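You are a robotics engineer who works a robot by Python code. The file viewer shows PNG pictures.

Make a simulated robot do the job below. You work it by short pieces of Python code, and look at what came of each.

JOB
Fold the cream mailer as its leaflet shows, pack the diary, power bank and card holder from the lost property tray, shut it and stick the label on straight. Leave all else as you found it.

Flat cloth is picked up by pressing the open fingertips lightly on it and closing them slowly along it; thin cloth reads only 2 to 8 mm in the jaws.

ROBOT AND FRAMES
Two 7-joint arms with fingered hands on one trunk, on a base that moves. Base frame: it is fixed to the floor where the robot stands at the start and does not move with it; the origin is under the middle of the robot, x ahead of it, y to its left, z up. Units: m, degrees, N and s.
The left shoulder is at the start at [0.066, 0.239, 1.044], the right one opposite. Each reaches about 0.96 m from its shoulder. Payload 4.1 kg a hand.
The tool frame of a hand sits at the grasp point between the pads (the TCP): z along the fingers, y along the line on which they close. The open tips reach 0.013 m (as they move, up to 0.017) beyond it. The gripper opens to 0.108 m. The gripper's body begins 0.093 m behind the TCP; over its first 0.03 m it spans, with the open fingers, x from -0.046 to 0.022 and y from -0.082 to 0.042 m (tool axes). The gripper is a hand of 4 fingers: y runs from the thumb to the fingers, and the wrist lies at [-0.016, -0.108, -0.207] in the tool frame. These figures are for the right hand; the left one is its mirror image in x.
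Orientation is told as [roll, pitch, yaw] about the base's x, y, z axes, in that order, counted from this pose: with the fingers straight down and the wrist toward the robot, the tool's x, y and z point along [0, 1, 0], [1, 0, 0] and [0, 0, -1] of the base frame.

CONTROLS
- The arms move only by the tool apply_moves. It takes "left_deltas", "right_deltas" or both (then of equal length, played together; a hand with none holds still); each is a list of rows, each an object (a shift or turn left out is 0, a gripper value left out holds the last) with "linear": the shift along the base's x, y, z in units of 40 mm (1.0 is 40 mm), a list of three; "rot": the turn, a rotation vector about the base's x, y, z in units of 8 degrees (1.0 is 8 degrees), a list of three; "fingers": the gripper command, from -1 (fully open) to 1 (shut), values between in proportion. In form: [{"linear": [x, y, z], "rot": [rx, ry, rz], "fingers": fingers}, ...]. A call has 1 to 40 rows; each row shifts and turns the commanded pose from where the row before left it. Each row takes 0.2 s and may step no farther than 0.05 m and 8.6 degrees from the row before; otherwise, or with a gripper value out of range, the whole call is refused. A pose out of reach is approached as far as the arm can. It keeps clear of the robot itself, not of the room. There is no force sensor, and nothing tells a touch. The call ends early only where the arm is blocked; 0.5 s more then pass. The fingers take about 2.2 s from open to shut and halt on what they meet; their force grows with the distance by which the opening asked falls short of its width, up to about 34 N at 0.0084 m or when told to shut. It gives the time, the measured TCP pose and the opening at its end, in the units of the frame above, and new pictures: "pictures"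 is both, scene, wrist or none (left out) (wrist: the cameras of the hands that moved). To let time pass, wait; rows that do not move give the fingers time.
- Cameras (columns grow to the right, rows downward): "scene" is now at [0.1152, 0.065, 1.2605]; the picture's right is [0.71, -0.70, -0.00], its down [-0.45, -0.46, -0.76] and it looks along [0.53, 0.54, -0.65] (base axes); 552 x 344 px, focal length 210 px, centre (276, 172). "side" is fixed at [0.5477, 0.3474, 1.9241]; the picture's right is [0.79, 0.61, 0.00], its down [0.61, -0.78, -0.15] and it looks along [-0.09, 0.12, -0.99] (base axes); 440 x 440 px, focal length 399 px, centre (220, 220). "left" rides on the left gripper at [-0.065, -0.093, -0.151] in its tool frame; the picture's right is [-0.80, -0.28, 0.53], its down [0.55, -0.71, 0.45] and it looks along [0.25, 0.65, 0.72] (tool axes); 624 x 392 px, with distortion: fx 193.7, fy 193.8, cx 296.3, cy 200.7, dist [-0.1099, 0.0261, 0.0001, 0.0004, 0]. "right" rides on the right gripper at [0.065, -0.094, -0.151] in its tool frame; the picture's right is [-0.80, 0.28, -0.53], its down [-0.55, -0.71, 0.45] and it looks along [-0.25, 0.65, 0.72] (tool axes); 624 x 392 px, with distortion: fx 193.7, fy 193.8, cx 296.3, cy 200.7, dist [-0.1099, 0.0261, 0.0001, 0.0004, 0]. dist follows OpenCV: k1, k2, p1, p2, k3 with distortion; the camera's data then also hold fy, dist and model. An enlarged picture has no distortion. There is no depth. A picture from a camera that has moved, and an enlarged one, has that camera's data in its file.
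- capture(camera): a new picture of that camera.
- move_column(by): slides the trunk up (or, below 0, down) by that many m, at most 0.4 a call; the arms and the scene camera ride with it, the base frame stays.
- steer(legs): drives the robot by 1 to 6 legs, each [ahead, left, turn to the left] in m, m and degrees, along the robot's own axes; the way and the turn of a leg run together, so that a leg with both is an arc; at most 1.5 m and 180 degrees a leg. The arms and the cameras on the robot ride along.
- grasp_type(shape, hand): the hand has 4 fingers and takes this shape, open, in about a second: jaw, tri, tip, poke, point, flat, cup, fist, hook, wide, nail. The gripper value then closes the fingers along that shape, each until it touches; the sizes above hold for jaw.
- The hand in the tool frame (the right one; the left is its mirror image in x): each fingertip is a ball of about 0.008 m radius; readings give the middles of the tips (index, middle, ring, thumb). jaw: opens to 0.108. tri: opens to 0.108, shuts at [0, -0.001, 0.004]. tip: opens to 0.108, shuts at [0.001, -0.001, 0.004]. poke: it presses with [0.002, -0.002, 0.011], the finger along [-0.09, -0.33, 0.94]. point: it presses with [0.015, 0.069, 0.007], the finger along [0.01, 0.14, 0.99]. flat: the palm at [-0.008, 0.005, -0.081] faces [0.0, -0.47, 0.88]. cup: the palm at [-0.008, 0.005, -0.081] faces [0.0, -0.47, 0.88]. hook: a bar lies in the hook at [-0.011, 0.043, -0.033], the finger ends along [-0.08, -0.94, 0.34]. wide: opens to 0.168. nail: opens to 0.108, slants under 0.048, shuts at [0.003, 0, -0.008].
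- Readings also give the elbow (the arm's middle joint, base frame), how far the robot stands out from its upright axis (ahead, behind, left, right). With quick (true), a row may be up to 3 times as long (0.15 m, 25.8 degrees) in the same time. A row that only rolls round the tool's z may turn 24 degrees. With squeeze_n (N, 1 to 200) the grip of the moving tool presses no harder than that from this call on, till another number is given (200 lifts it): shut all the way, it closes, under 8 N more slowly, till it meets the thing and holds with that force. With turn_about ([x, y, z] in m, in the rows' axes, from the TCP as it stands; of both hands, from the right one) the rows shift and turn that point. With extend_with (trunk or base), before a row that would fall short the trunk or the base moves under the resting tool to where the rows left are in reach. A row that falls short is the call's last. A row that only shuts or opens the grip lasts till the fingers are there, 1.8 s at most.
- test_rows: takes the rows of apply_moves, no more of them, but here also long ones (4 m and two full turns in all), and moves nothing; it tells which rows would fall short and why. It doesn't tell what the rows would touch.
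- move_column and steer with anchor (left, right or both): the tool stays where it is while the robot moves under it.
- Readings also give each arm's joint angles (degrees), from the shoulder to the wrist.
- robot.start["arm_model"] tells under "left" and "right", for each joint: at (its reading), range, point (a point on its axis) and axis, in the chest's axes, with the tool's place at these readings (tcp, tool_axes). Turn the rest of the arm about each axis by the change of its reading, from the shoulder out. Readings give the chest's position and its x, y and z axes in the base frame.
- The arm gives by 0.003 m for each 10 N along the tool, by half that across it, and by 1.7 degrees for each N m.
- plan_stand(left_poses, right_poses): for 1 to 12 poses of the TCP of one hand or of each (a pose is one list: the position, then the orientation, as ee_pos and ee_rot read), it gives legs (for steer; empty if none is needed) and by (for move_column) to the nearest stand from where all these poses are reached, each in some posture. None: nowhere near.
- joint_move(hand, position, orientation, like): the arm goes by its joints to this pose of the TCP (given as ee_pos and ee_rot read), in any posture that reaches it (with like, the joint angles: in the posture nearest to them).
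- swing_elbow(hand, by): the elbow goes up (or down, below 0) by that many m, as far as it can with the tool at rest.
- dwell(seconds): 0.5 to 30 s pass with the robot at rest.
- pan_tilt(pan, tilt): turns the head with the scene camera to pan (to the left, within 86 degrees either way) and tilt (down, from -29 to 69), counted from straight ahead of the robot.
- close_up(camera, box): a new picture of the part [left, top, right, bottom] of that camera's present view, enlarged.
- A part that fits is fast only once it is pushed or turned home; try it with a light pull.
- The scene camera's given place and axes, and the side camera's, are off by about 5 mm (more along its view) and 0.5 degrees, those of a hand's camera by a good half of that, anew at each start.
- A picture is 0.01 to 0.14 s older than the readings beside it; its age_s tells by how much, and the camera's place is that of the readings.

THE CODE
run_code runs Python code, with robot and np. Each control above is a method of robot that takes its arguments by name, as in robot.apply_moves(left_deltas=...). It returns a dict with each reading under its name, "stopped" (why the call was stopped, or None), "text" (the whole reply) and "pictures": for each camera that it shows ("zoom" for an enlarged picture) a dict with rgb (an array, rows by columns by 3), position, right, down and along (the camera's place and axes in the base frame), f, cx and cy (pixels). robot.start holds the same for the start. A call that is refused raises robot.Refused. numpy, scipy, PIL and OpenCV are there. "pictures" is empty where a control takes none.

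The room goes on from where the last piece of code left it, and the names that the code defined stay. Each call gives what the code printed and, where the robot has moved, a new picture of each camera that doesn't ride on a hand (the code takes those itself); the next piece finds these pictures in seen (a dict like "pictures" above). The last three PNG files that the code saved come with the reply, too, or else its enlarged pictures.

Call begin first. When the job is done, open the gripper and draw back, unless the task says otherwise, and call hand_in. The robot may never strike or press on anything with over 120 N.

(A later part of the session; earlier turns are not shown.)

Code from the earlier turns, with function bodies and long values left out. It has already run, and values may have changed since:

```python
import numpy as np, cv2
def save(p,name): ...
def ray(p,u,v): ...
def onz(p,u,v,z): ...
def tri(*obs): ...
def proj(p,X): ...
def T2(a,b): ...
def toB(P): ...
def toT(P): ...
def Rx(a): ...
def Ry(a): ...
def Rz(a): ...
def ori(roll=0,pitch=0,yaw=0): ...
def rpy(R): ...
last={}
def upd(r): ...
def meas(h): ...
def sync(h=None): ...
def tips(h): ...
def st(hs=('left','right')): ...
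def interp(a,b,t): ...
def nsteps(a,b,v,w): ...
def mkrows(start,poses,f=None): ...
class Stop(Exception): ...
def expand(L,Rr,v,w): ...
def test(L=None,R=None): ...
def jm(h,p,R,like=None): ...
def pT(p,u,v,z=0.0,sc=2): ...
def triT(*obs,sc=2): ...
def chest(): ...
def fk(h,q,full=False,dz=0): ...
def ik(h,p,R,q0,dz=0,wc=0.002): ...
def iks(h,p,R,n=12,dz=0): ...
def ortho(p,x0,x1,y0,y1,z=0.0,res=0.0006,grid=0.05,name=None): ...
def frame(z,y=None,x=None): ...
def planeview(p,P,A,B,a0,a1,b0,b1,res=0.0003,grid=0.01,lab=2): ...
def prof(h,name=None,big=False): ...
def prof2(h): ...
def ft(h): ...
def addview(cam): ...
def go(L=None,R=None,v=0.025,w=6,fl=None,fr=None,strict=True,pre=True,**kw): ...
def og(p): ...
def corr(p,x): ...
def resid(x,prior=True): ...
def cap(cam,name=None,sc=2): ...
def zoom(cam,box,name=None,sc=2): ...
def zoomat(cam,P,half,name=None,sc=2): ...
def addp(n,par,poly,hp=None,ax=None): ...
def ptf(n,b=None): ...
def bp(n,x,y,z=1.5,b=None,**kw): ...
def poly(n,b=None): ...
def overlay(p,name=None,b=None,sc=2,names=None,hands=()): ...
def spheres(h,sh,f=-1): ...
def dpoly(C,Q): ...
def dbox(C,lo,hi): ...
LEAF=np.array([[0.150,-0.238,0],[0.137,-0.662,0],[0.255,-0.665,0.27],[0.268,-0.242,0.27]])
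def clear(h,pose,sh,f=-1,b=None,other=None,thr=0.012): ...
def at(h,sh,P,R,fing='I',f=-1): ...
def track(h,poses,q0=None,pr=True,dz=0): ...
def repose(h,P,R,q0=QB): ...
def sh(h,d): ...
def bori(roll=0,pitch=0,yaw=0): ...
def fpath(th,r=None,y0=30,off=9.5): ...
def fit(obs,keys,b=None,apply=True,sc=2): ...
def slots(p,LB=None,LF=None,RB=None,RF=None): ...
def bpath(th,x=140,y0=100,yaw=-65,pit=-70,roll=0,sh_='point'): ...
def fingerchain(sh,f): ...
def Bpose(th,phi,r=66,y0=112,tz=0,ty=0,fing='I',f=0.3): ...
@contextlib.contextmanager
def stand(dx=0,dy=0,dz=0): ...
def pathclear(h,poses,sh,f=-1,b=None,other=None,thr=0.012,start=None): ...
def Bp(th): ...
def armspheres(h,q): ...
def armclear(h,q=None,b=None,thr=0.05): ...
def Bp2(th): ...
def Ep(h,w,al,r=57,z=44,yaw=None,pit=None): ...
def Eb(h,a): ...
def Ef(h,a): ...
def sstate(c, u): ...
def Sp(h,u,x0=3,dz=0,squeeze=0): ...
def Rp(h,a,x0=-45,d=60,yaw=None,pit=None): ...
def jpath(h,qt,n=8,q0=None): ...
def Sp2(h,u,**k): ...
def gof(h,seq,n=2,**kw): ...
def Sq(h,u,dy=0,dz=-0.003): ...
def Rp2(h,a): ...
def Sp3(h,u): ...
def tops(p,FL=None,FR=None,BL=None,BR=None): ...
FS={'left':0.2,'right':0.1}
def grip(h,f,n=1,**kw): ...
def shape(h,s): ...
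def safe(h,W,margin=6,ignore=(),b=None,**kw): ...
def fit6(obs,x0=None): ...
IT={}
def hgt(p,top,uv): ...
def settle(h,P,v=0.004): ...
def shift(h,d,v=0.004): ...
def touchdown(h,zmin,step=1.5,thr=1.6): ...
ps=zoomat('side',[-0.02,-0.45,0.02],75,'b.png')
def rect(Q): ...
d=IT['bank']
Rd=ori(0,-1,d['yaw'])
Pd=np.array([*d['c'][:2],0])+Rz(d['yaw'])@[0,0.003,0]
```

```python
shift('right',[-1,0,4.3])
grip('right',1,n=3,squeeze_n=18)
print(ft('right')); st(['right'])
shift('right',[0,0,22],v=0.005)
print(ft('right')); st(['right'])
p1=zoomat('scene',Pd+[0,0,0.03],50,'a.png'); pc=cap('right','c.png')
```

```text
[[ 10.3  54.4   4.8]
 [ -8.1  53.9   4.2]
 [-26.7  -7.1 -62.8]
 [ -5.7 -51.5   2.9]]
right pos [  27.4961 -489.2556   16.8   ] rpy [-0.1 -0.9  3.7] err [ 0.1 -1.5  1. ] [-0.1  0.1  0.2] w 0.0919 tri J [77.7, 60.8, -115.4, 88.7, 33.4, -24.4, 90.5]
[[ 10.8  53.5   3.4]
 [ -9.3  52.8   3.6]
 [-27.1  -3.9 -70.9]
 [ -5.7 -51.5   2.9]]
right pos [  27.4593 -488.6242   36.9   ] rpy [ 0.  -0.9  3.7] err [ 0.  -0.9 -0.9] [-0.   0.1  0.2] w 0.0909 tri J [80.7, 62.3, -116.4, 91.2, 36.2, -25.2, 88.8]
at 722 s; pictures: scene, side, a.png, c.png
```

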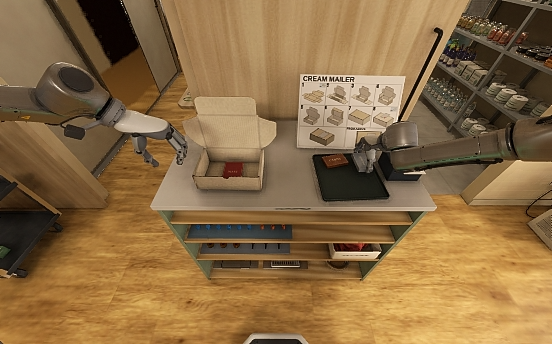

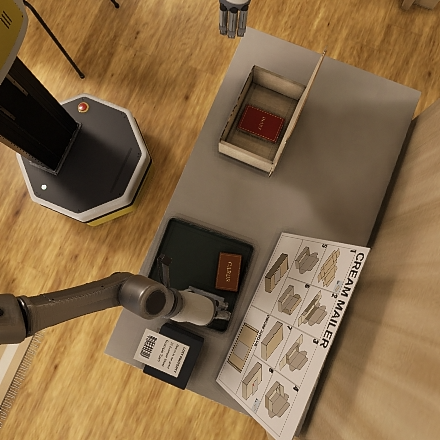

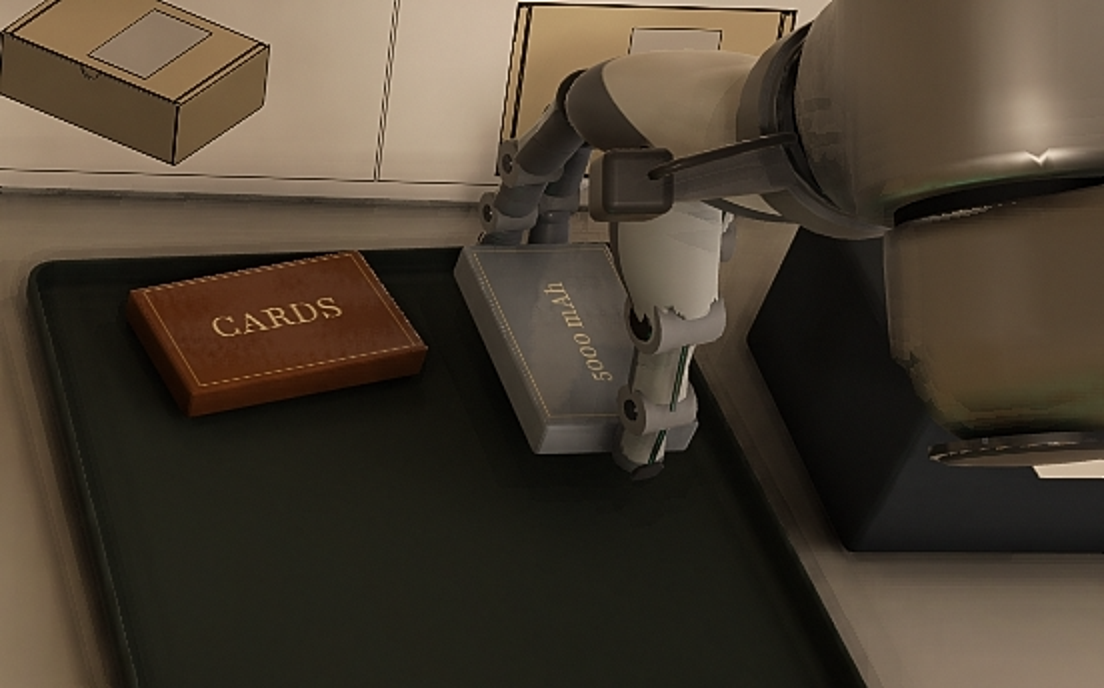

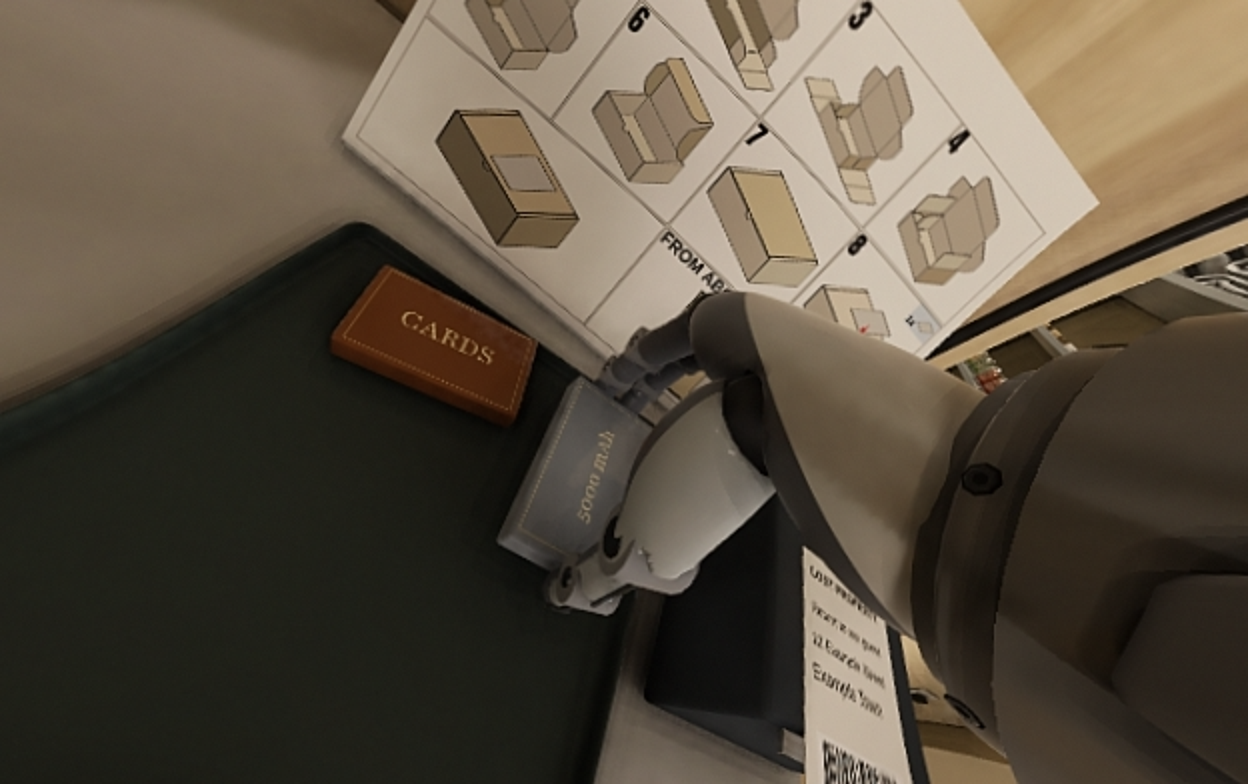

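```python
FS['right']=-0.75
safe('right',[(Pd+[-0.02,0.01,0.125],Rd)],v=0.012)
safe('right',[(bp('base',-40,-200,125),bori(0,-1,55)),(bp('base',-30,0,125),bori(0,-1,85)),(bp('base',-12,0,110),bori(0,-1,90))],v=0.018,w=4)
print(ft('right')); st(['right']); print(armclear('right'))
p3=zoomat('side',bp('base',0,0,60),65); overlay(p3,'b.png'); p1=zoomat('scene',bp('base',0,-30,100),100); overlay(p1,'a.png')
```

```text
[[  9.6  52.2   5.2]
 [ -9.3  52.8   3.6]
 [-27.1  -3.9 -70.9]
 [ -5.8 -52.5   2. ]]
right pos [-24.2658  21.7731 110.5   ] rpy [ 0.2 -1.3 89.2] err [ 1.1 -1.1  0.5] [0.3 0.2 0.1] w 0.0893 tri J [106.3, 7.1, -144.1, 56.0, 34.5, 39.3, 81.7]
{'tuck': (19, 34)}
at 732 s; pictures: scene, side, b.png, a.png
```

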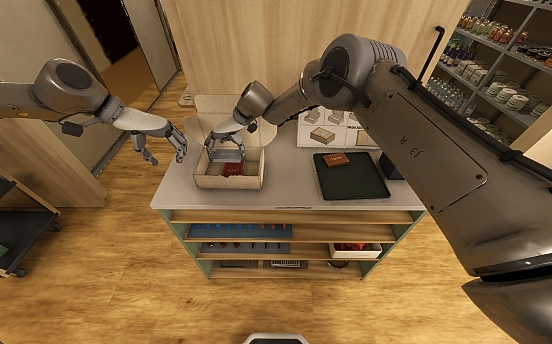

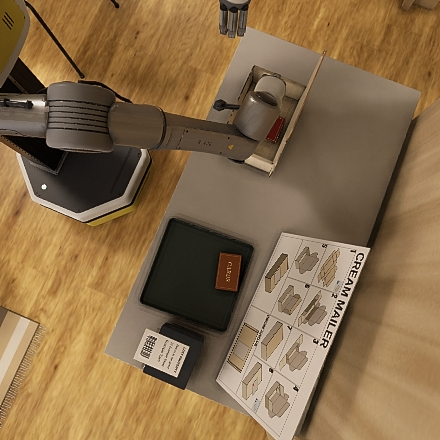

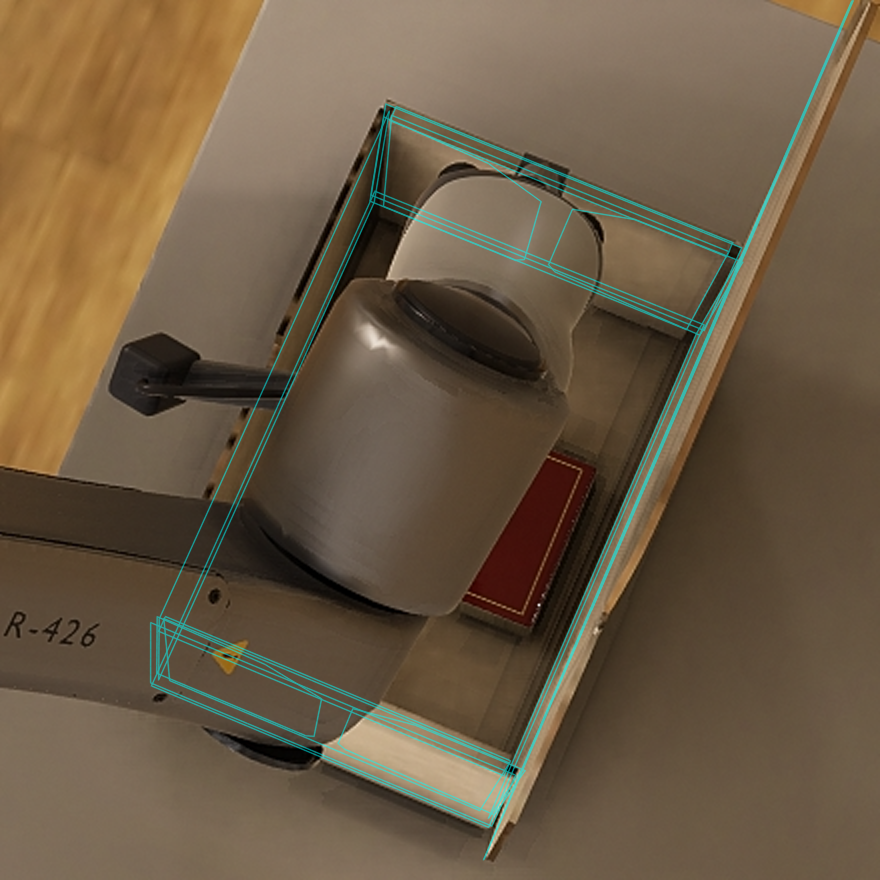

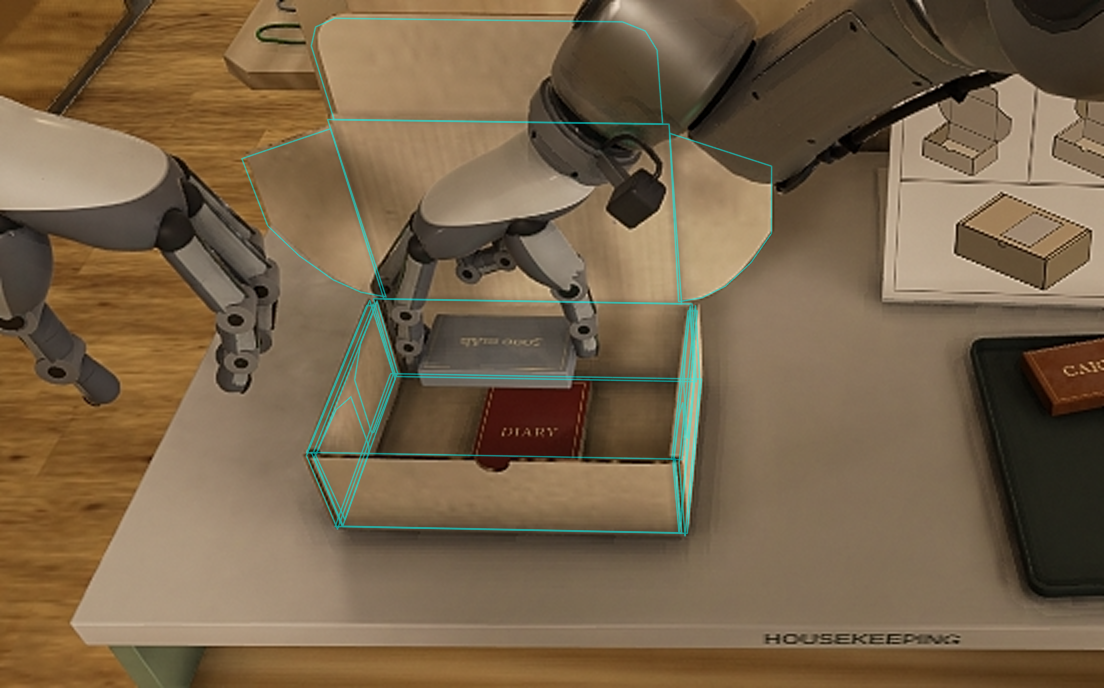

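```python
safe('right',[(bp('base',-8,-1,100),bori(0,-1,90)),(bp('base',-8,-1,36),bori(0,-1,90))],v=0.010)
shift('right',[0,0,-4])
touchdown('right',24,thr=1.5)
grip('right',-1,n=3)
print(ft('right'))
safe('right',[(bp('base',-8,-1,60),bori(0,-1,90)),(bp('base',-15,0,125),bori(0,-1,90))],v=0.012,ignore=('base','table'))
safe('right',[(bp('base',-40,-220,135),bori(0,-1,70))])
st(['right'])
p3=zoomat('side',bp('base',0,0,60),65); overlay(p3,'b.png'); ps=zoomat('side',[-0.02,-0.45,0.02],75,'a.png')
```

```text
cmd 30.5 meas 30.2
cmd 29.0 meas 28.9
cmd 27.5 meas 28.9
cmd 26.0 meas 28.6
[[  8.8  60.9   3.5]
 [ -9.3  61.3   3.4]
 [-26.7  -6.8 -60. ]
 [ -6.9 -60.6   2.6]]
right pos [ -56.0516 -198.1396  135.1   ] rpy [-0.1 -1.2 69.2] err [ 0.7 -1.4  0.1] [ 0.2 -0.2  0.1] w 0.1029 tri J [101.8, 45.8, -126.8, 89.7, -9.7, 17.1, 108.3]
at 749 s; pictures: scene, side, b.png, a.png
```

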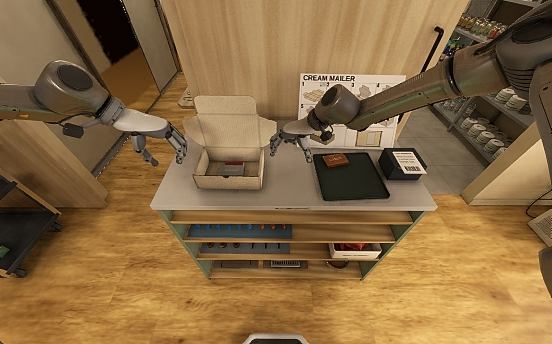

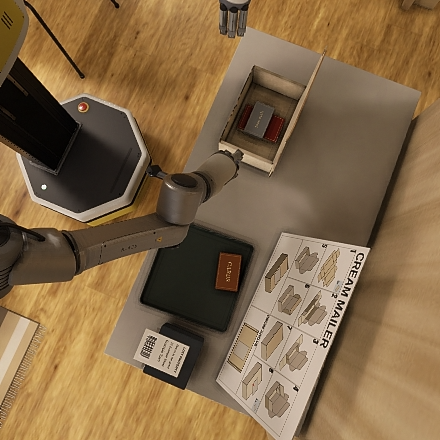

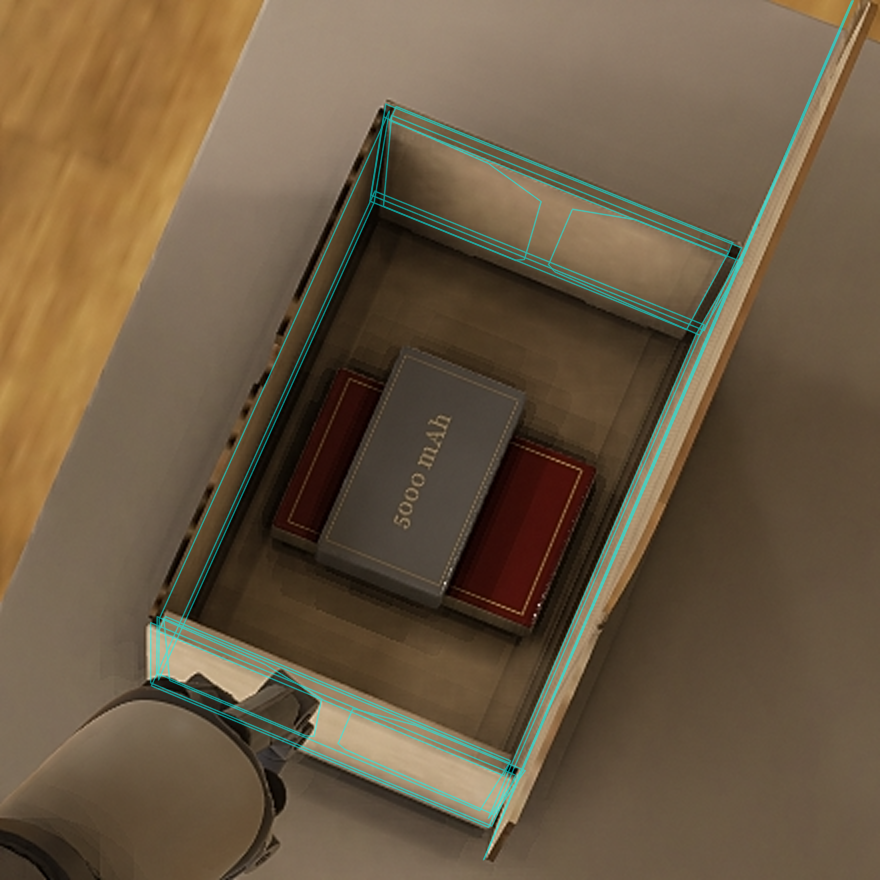

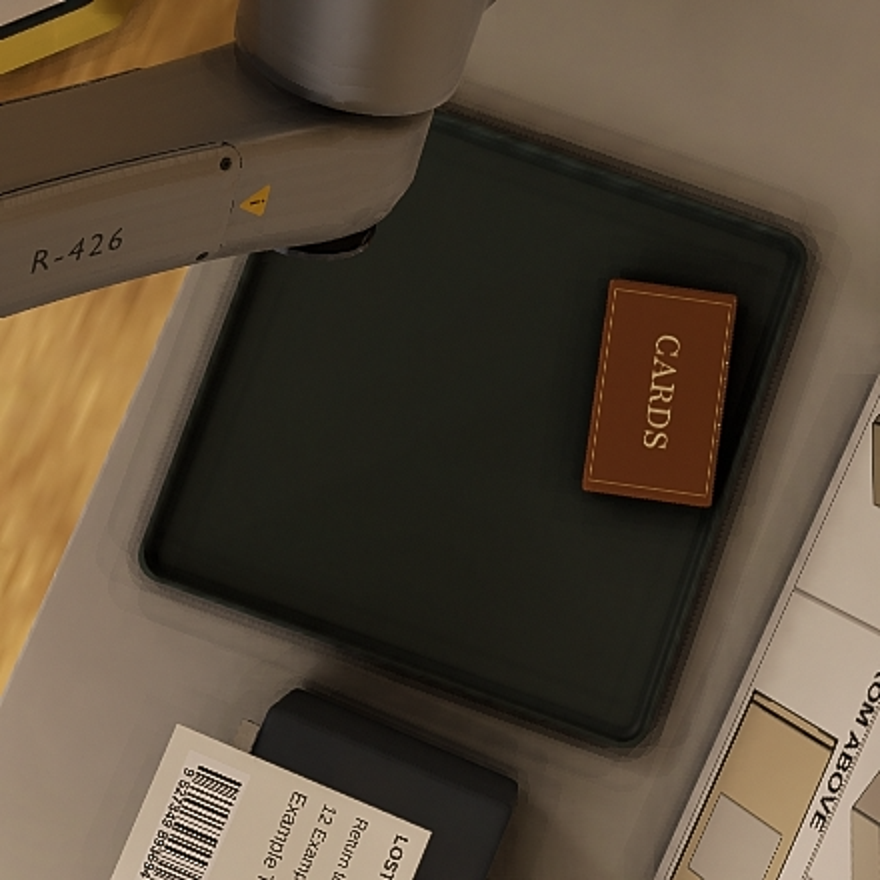

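```python
d=IT['card']; Rd=ori(0,-1,d['yaw']+90)
Pd=np.array([*d['c'][:2],0])+Rz(d['yaw'])@[-0.003,0,0]
W=[(Pd+[-0.04,0.02,0.13],Rd),(Pd+[0,0,0.09],Rd),(Pd+[0,0,0.040],Rd)]
print(LEAF); print(pathclear('right',W+[(Pd+[0,0,0.016],Rd)],'tri',-1,thr=0.08))
safe('right',W,margin=15,ignore=('tray',))
settle('right',(Pd,Rd)); print(armclear('right',thr=0.1)); st(['right'])
p3=zoomat('side',Pd+[0,-0.03,0.02],70,'b.png'); p1=zoomat('scene',Pd+[0,0,0.03],50,'a.png'); pc=cap('right','c.png')
```

```text
[[ 0.15  -0.238  0.   ]
 [ 0.137 -0.662  0.   ]
 [ 0.255 -0.665  0.27 ]
 [ 0.268 -0.242  0.27 ]]
{'dR': ('M2', 70, 0), 'eFR': ('I3', 73, 0), 'sR': ('I3', 66, 0), 'pR': ('I3', 66, 0), 'iR': ('I3', 70, 0), 'tray': ('T3', -12, 3), 'table': ('T3', 5, 3), 'leaf': ('T3', 57, 3)}
PRETEST ['right hand would fall short: row 10, 11, 12, 13 (row 10: the arm is stretched; short by 0.005 m and 0.0 degrees; no clear posture reaches the last pose from here; it does with the base 0.1 m ahead and 0.0 to the left; it does with the tool turned by [15.0, -26.0, -1.0] degrees about the base axes; with extend_with the robot looks for a place from which the rows are in reach)']
Traceback (most recent call last):
  File "code131", line 5, in <module>
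    safe('right',W,margin=15,ignore=('tray',))
    ~~~~^^^^^^^^^^^^^^^^^^^^^^^^^^^^^^^^^^^^^^
  File "code102", line 18, in safe
    return go(**{'L' if h=='left' else 'R':W},**kw)
  File "code23", line 8, in go
    if bad: print('PRETEST',bad); raise Stop('pretest')
                                  ^^^^^^^^^^^^^^^^^^^^^
Stop: pretest
at 749 s; pictures: scene, side
```

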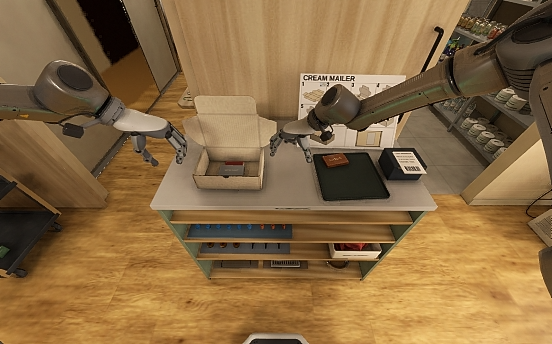

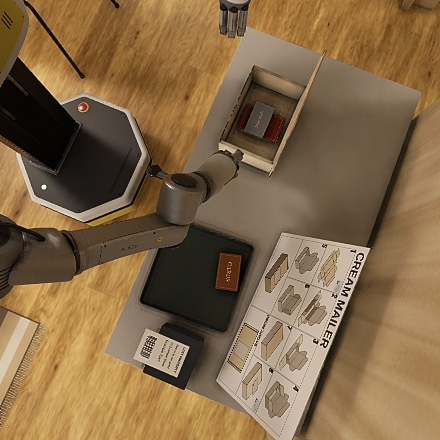

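```python
safe('left',[(np.array([-0.17,0.33,0.24]),ori(0,0,-70))])
safe('right',[(np.array([-0.12,-0.30,0.14]),ori(0,-1,85))])
r=upd(robot.steer(legs=[[0.09,0,0]])); print(r['stopped']); sync(); st()
print(toT(np.array(last['chest position'])))
safe('right',W,margin=15,ignore=('tray',))
settle('right',(Pd,Rd)); print(armclear('right',thr=0.1)); st(['right'])
p3=zoomat('side',Pd+[0,-0.03,0.02],70,'b.png'); p1=zoomat('scene',Pd+[0,0,0.03],50,'a.png'); pc=cap('right','c.png')
```

```text
None
left pos [-85.0564 330.0534 242.8   ] rpy [  0.3   0.  -70. ] err [0. 0. 0.] [0. 0. 0.] w 0.0452 jaw J [97.8, 96.4, -120.8, 84.4, -26.5, 61.8, 88.1]
right pos [ -31.6401 -299.6021  141.5   ] rpy [-0.1 -1.1 84.9] err [0. 0. 0.] [0. 0. 0.] w 0.1029 tri J [98.0, 61.2, -124.3, 97.0, -17.0, 30.3, 92.3]
[-0.6208 -0.1513  0.3977]
{'disp': (7, 80), 'leaf': (19, 87)}
right pos [  57.2904 -392.2684   37.1   ] rpy [  0.1  -1.  104.1] err [ 3.8  1.1 -2.9] [-0.   0.1 -0.2] w 0.1029 tri J [80.1, 48.0, -119.2, 54.3, -12.4, 63.5, 62.2]
at 758 s; pictures: scene, side, b.png, a.png, c.png
```

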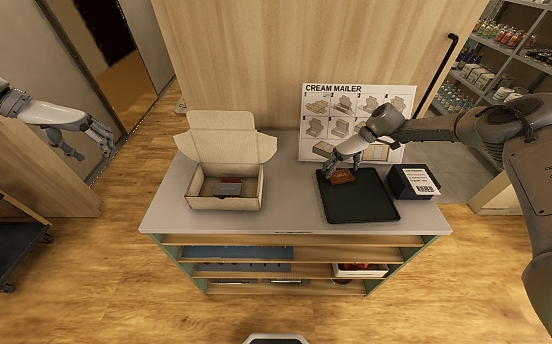

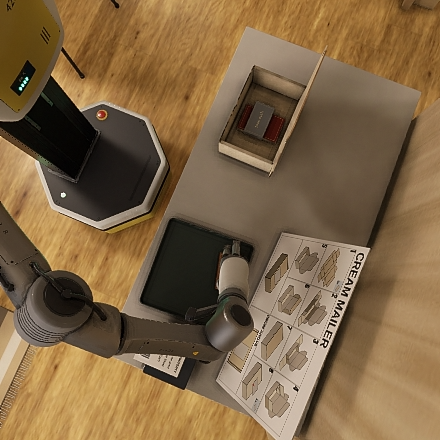

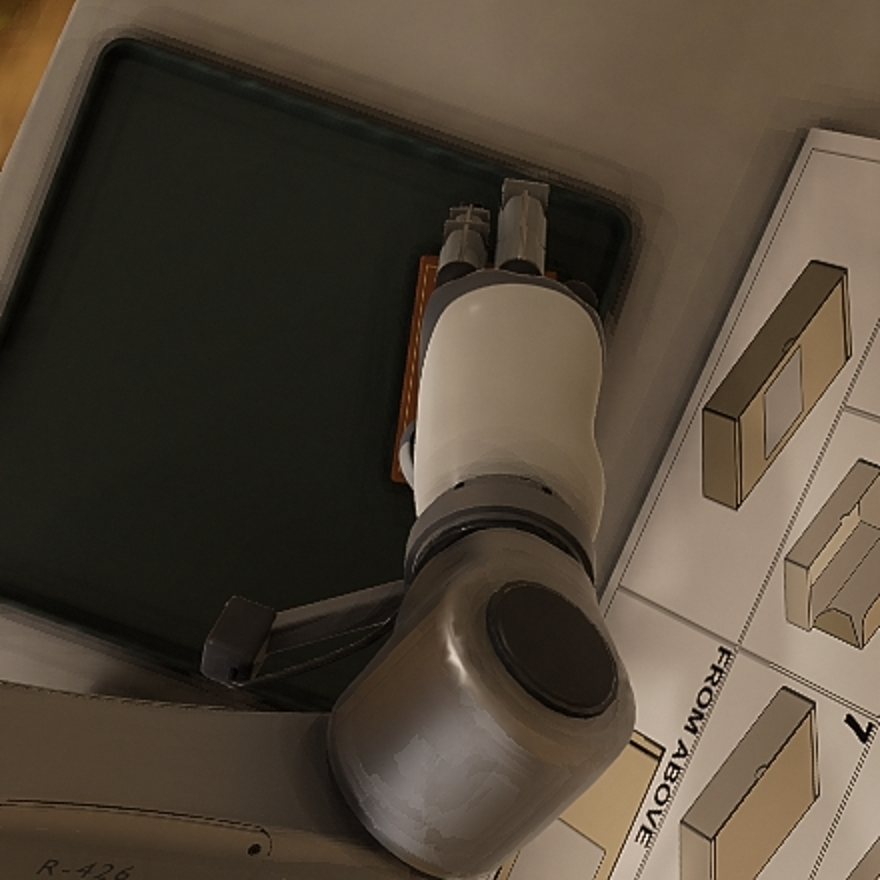

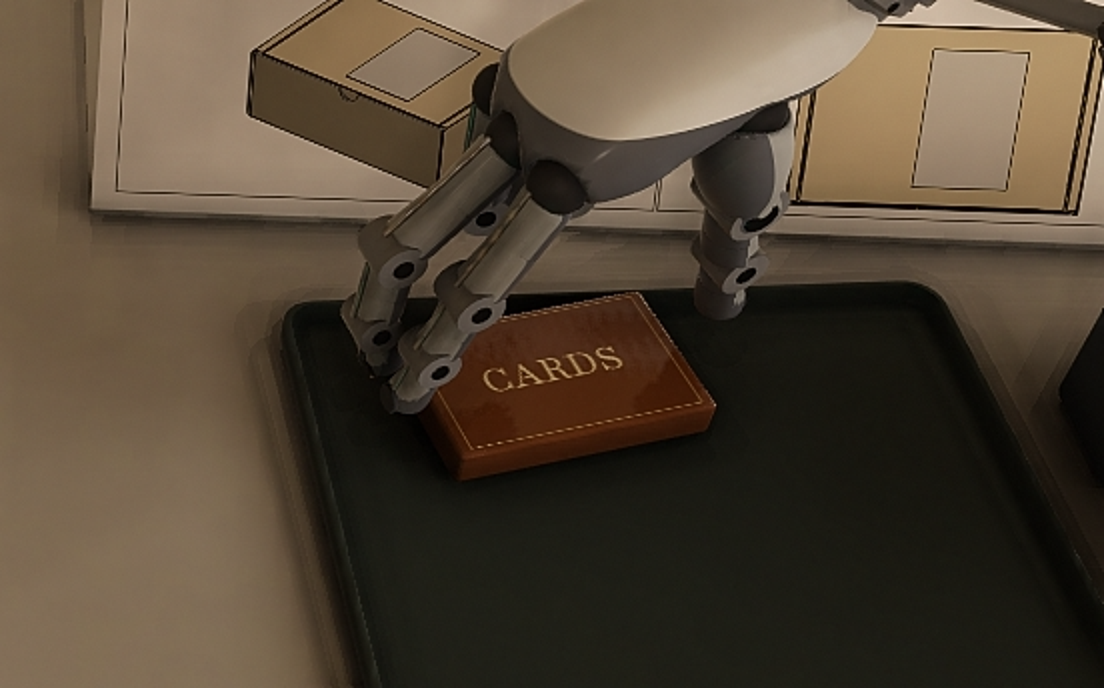

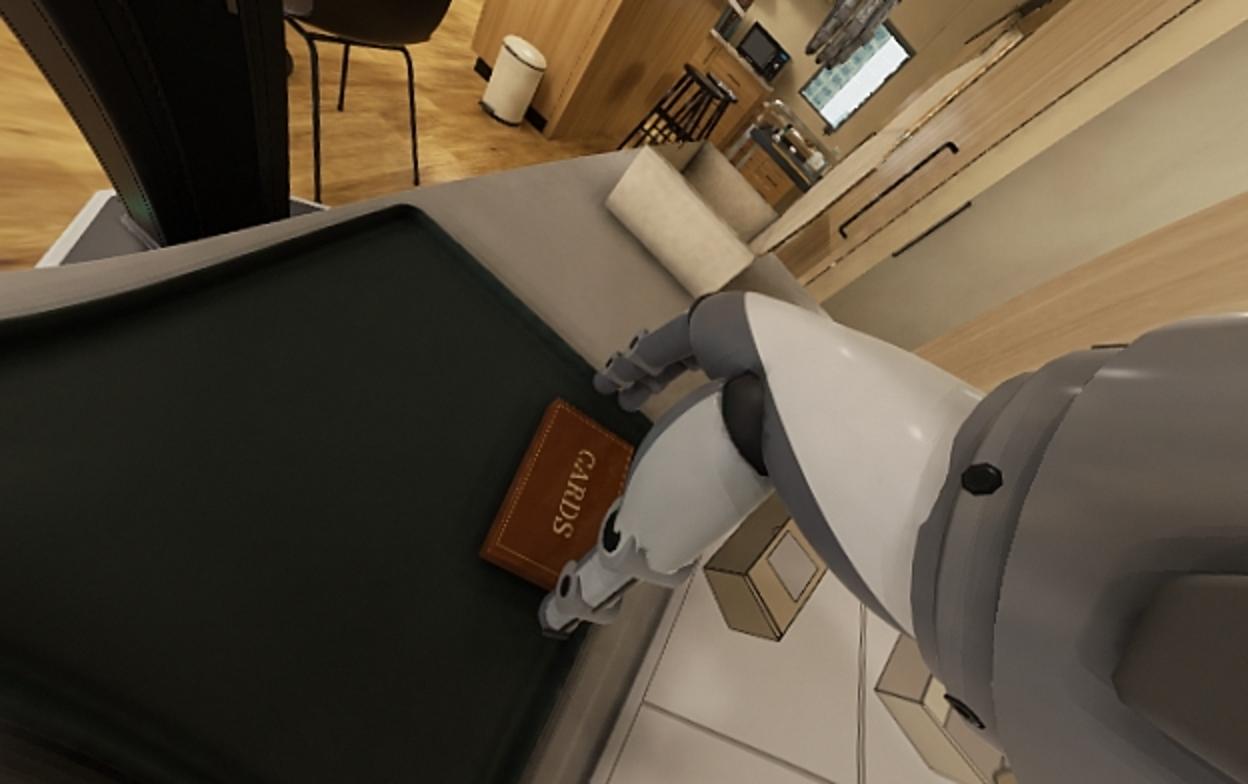

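```python
shift('right',[0,0,-10]); st(['right'])
ok=touchdown('right',13,step=2.0,thr=0.5)
z=meas('right')[0][2]*1000
if z<18:
    shift('right',[0,0,2.5])
    grip('right',1,n=3,squeeze_n=16)
    print(ft('right')); st(['right'])
    shift('right',[0,0,24],v=0.005)
    print(ft('right')); st(['right'])
p1=zoomat('scene',Pd+[0,0,0.03],50,'a.png'); pc=cap('right','c.png')
```

```text
right pos [  56.9747 -392.2868   28.1   ] rpy [  0.1  -1.  104.1] err [ 3.5  1.1 -1.9] [-0.   0.1 -0.2] w 0.1029 tri J [79.0, 47.2, -119.1, 53.2, -12.2, 63.5, 61.6]
cmd 28.0 meas 24.8
cmd 26.0 meas 24.4
cmd 24.0 meas 22.2
cmd 22.0 meas 20.2
cmd 20.0 meas 17.6
cmd 18.0 meas 15.9
cmd 16.0 meas 16.1
cmd 14.0 meas 14.4
cmd 12.0 meas 14.4
[[  9.1  54.9   4.7]
 [ -9.8  56.1   4.3]
 [-26.7  -6.8 -60. ]
 [ -7.4 -57.7   4.1]]
right pos [  58.2083 -391.1696   15.9   ] rpy [  0.   -1.1 104.1] err [4.8 2.2 1.4] [ 0.1  0.  -0.2] w 0.0982 tri J [77.6, 46.3, -118.7, 51.7, -11.9, 63.4, 60.6]
[[  8.2  51.6   5.5]
 [ -8.4  52.4   3.9]
 [-26.8  -5.5 -68.6]
 [ -5.5 -53.8   3.3]]
right pos [  57.1893 -393.7948   36.5   ] rpy [  0.3  -1.  104.1] err [ 3.7 -0.4 -2. ] [-0.1  0.3 -0.2] w 0.0957 tri J [80.9, 47.9, -121.0, 54.8, -10.7, 63.2, 61.4]
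at 768 s; pictures: scene, side, a.png, c.png
```

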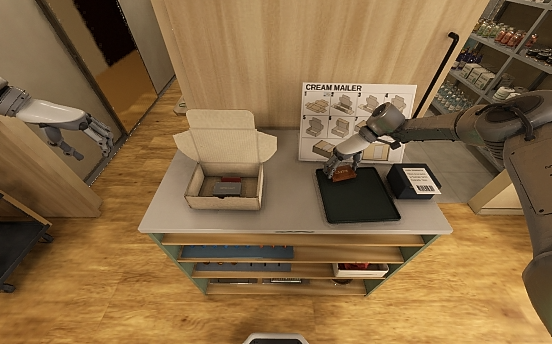

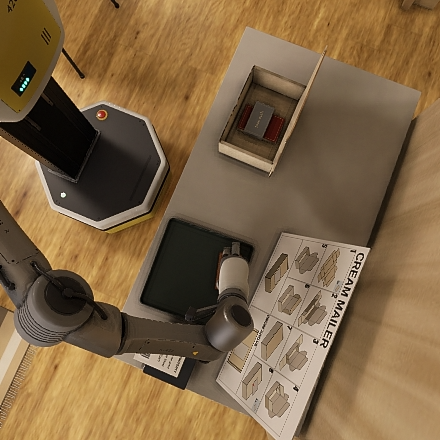

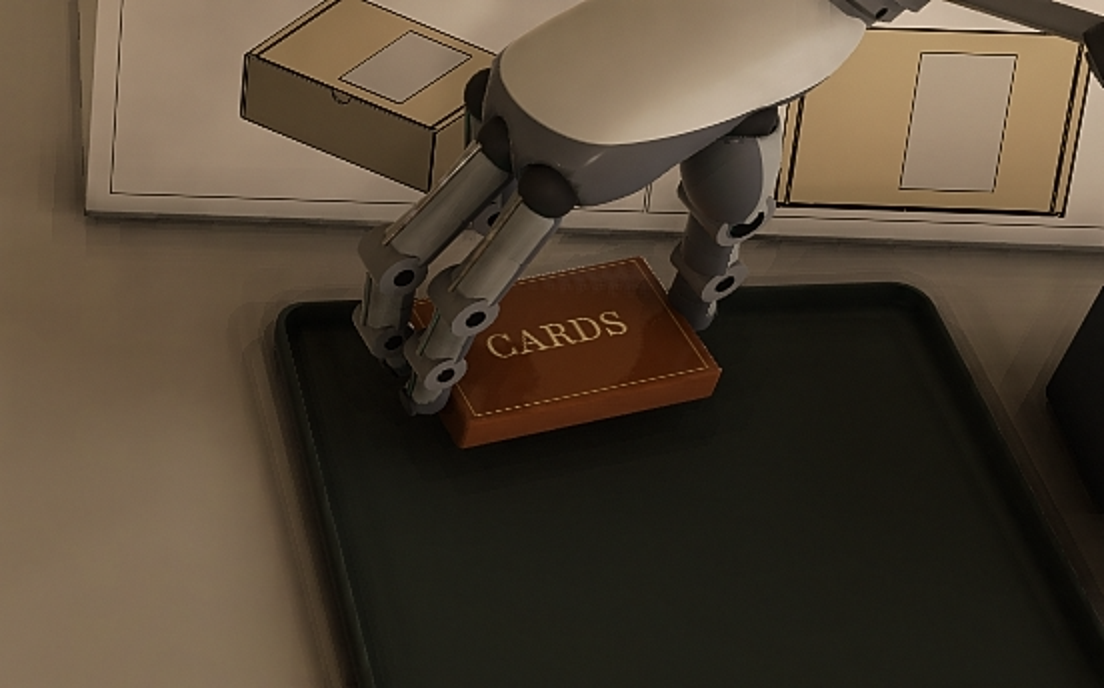

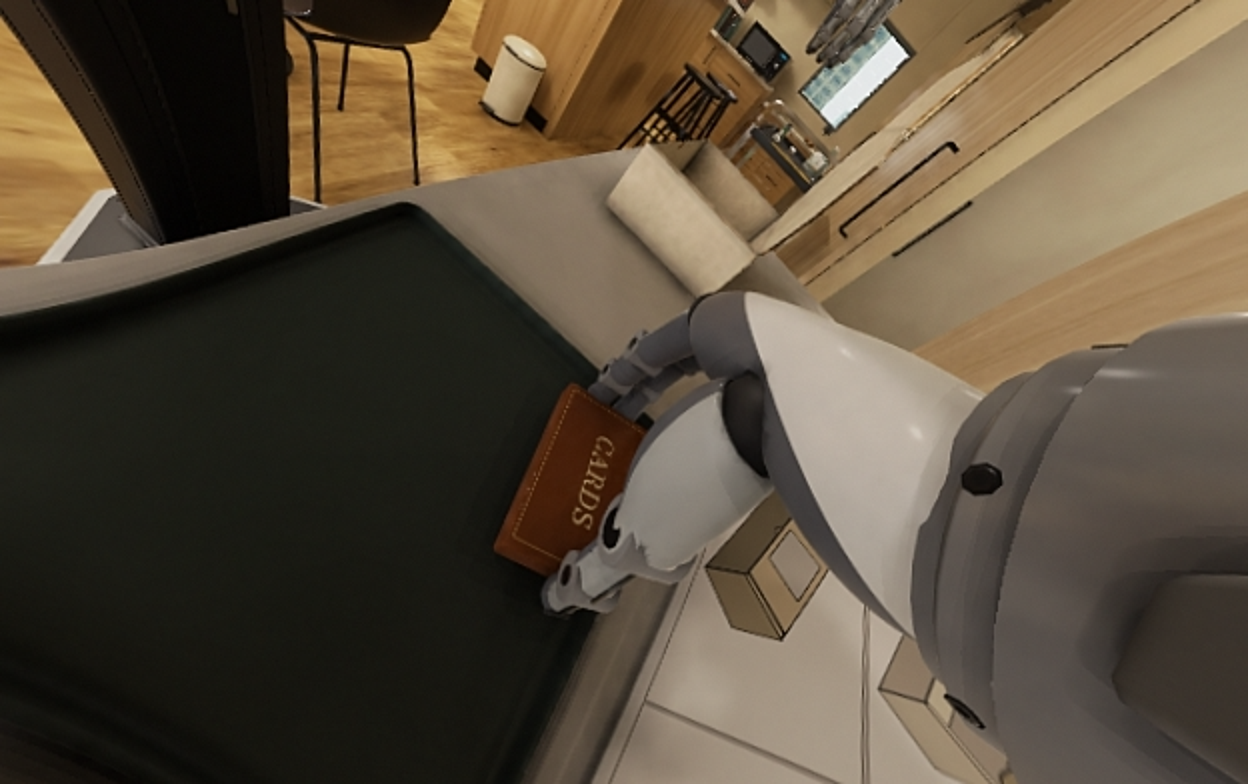

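```python
FS['right']=-0.78
safe('right',[(Pd+[-0.03,0.01,0.125],Rd)],v=0.012)
safe('right',[(bp('base',-30,-200,125),bori(0,-1,90)),(bp('base',-25,0,125),bori(0,-1,90)),(bp('base',-10,0,110),bori(0,-1,90))],v=0.018,w=4)
print(ft('right')); st(['right']); print(armclear('right'))
p3=zoomat('side',bp('base',0,0,60),65); overlay(p3,'b.png'); p1=zoomat('scene',bp('base',0,-30,100),110); overlay(p1,'a.png')
```

```text
[[  9.8  52.7   4.7]
 [ -8.4  52.4   3.9]
 [-27.4  -4.7 -70.3]
 [ -5.5 -53.8   3.3]]
right pos [-19.8523  24.311  107.7   ] rpy [ 0.1 -1.2 89.2] err [ 3.5  1.5 -2.3] [0.2 0.1 0.1] w 0.0947 tri J [101.1, 18.7, -121.4, 73.3, -7.0, 23.7, 105.8]
{'tuck': (19, 25), 'dR': (7, 49)}
at 776 s; pictures: scene, side, b.png, a.png
```

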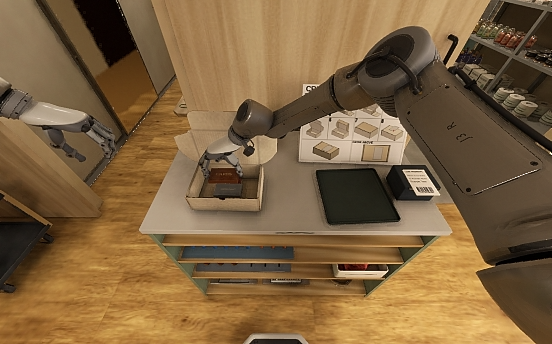

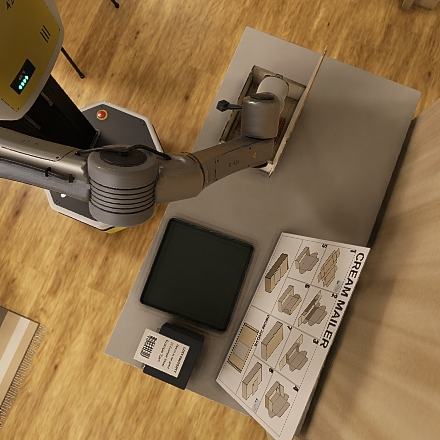

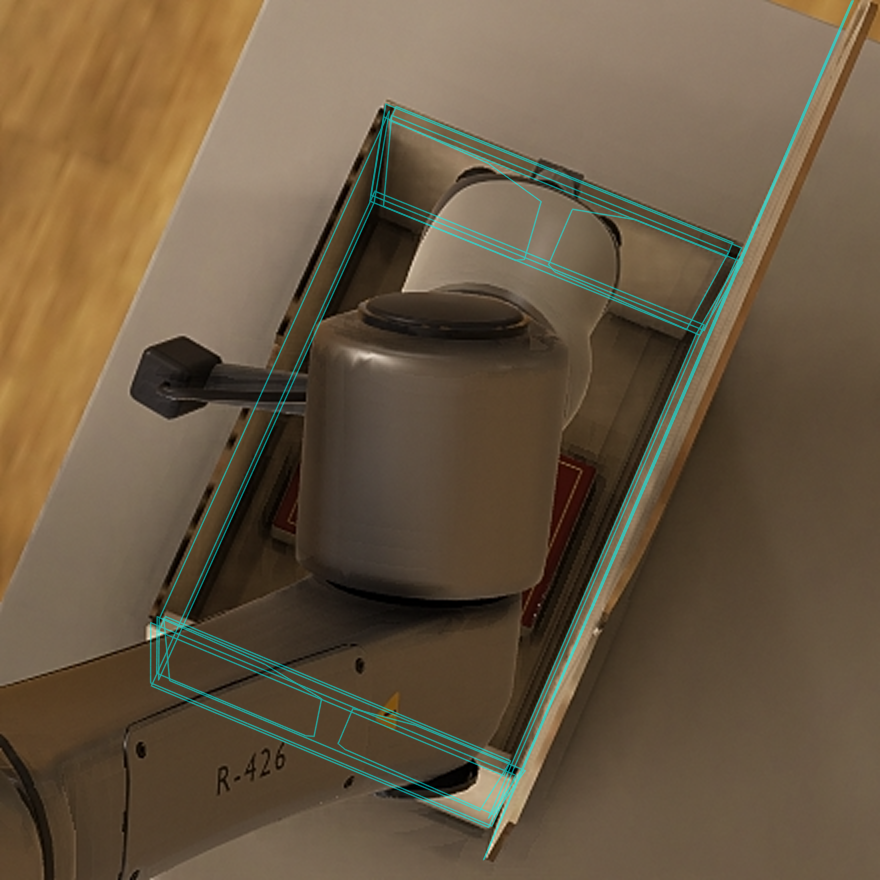

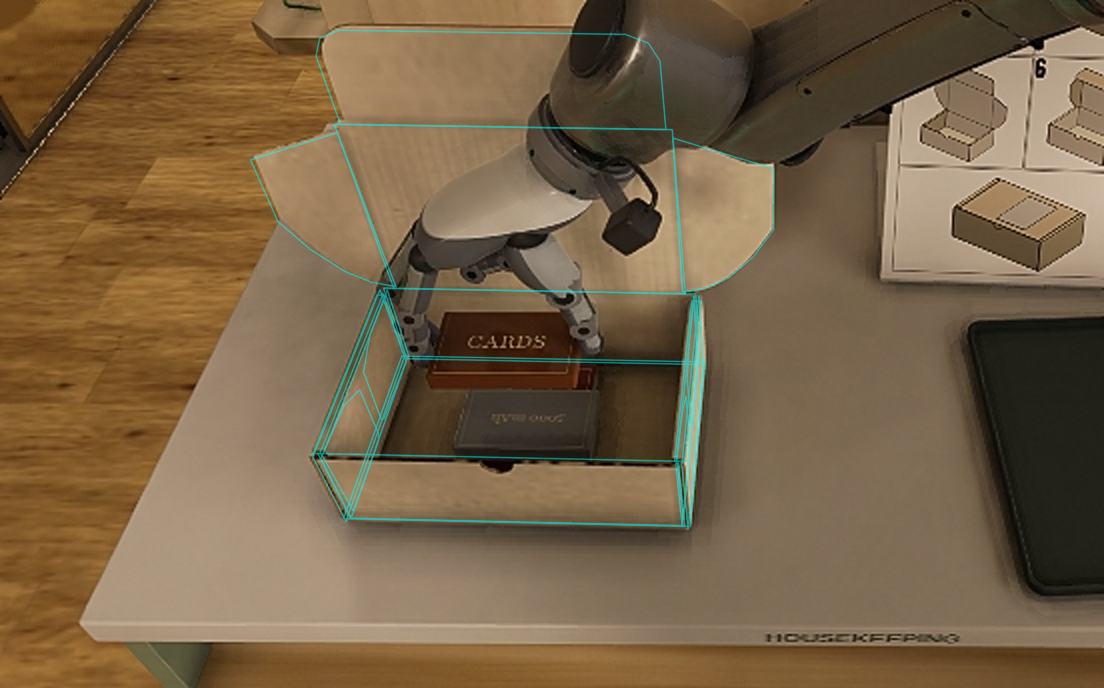

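```python
Rp=bori(0,-1,84)
safe('right',[(bp('base',-13,-3,100),Rp),(bp('base',-13,-3,52),Rp)],v=0.008)
print(armclear('right')); p3=zoomat('side',bp('base',0,0,60),65,'c.png')
shift('right',[0,0,-4])
touchdown('right',37,thr=0.8)
grip('right',-1,n=3)
print(ft('right'))
safe('right',[(bp('base',-13,-3,70),Rp),(bp('base',-20,0,125),Rp)],v=0.012,ignore=('base','table'))
safe('right',[(bp('base',-50,-230,145),bori(0,-1,75))])
st(['right'])
p3=zoomat('side',bp('base',0,0,60),65); overlay(p3,'b.png'); p1=zoomat('scene',bp('base',0,-30,100),110); overlay(p1,'a.png')
```

```text
{'lid': (19, 38), 'tuck': (19, 31), 'dR': (7, 30)}
cmd 46.5 meas 47.0
cmd 45.0 meas 45.9
[[  8.8  62.1   3.8]
 [-10.5  61.9   3.5]
 [-27.4  -6.5 -59.6]
 [ -6.9 -60.7   1.8]]
right pos [ -63.6541 -205.2029  142.9   ] rpy [ 0.1 -1.  74.1] err [ 3.2  1.4 -2.1] [ 0.   0.1 -0. ] w 0.1044 tri J [105.8, 52.4, -130.2, 108.7, -13.2, 8.6, 106.7]
at 787 s; pictures: scene, side, c.png, b.png, a.png
```

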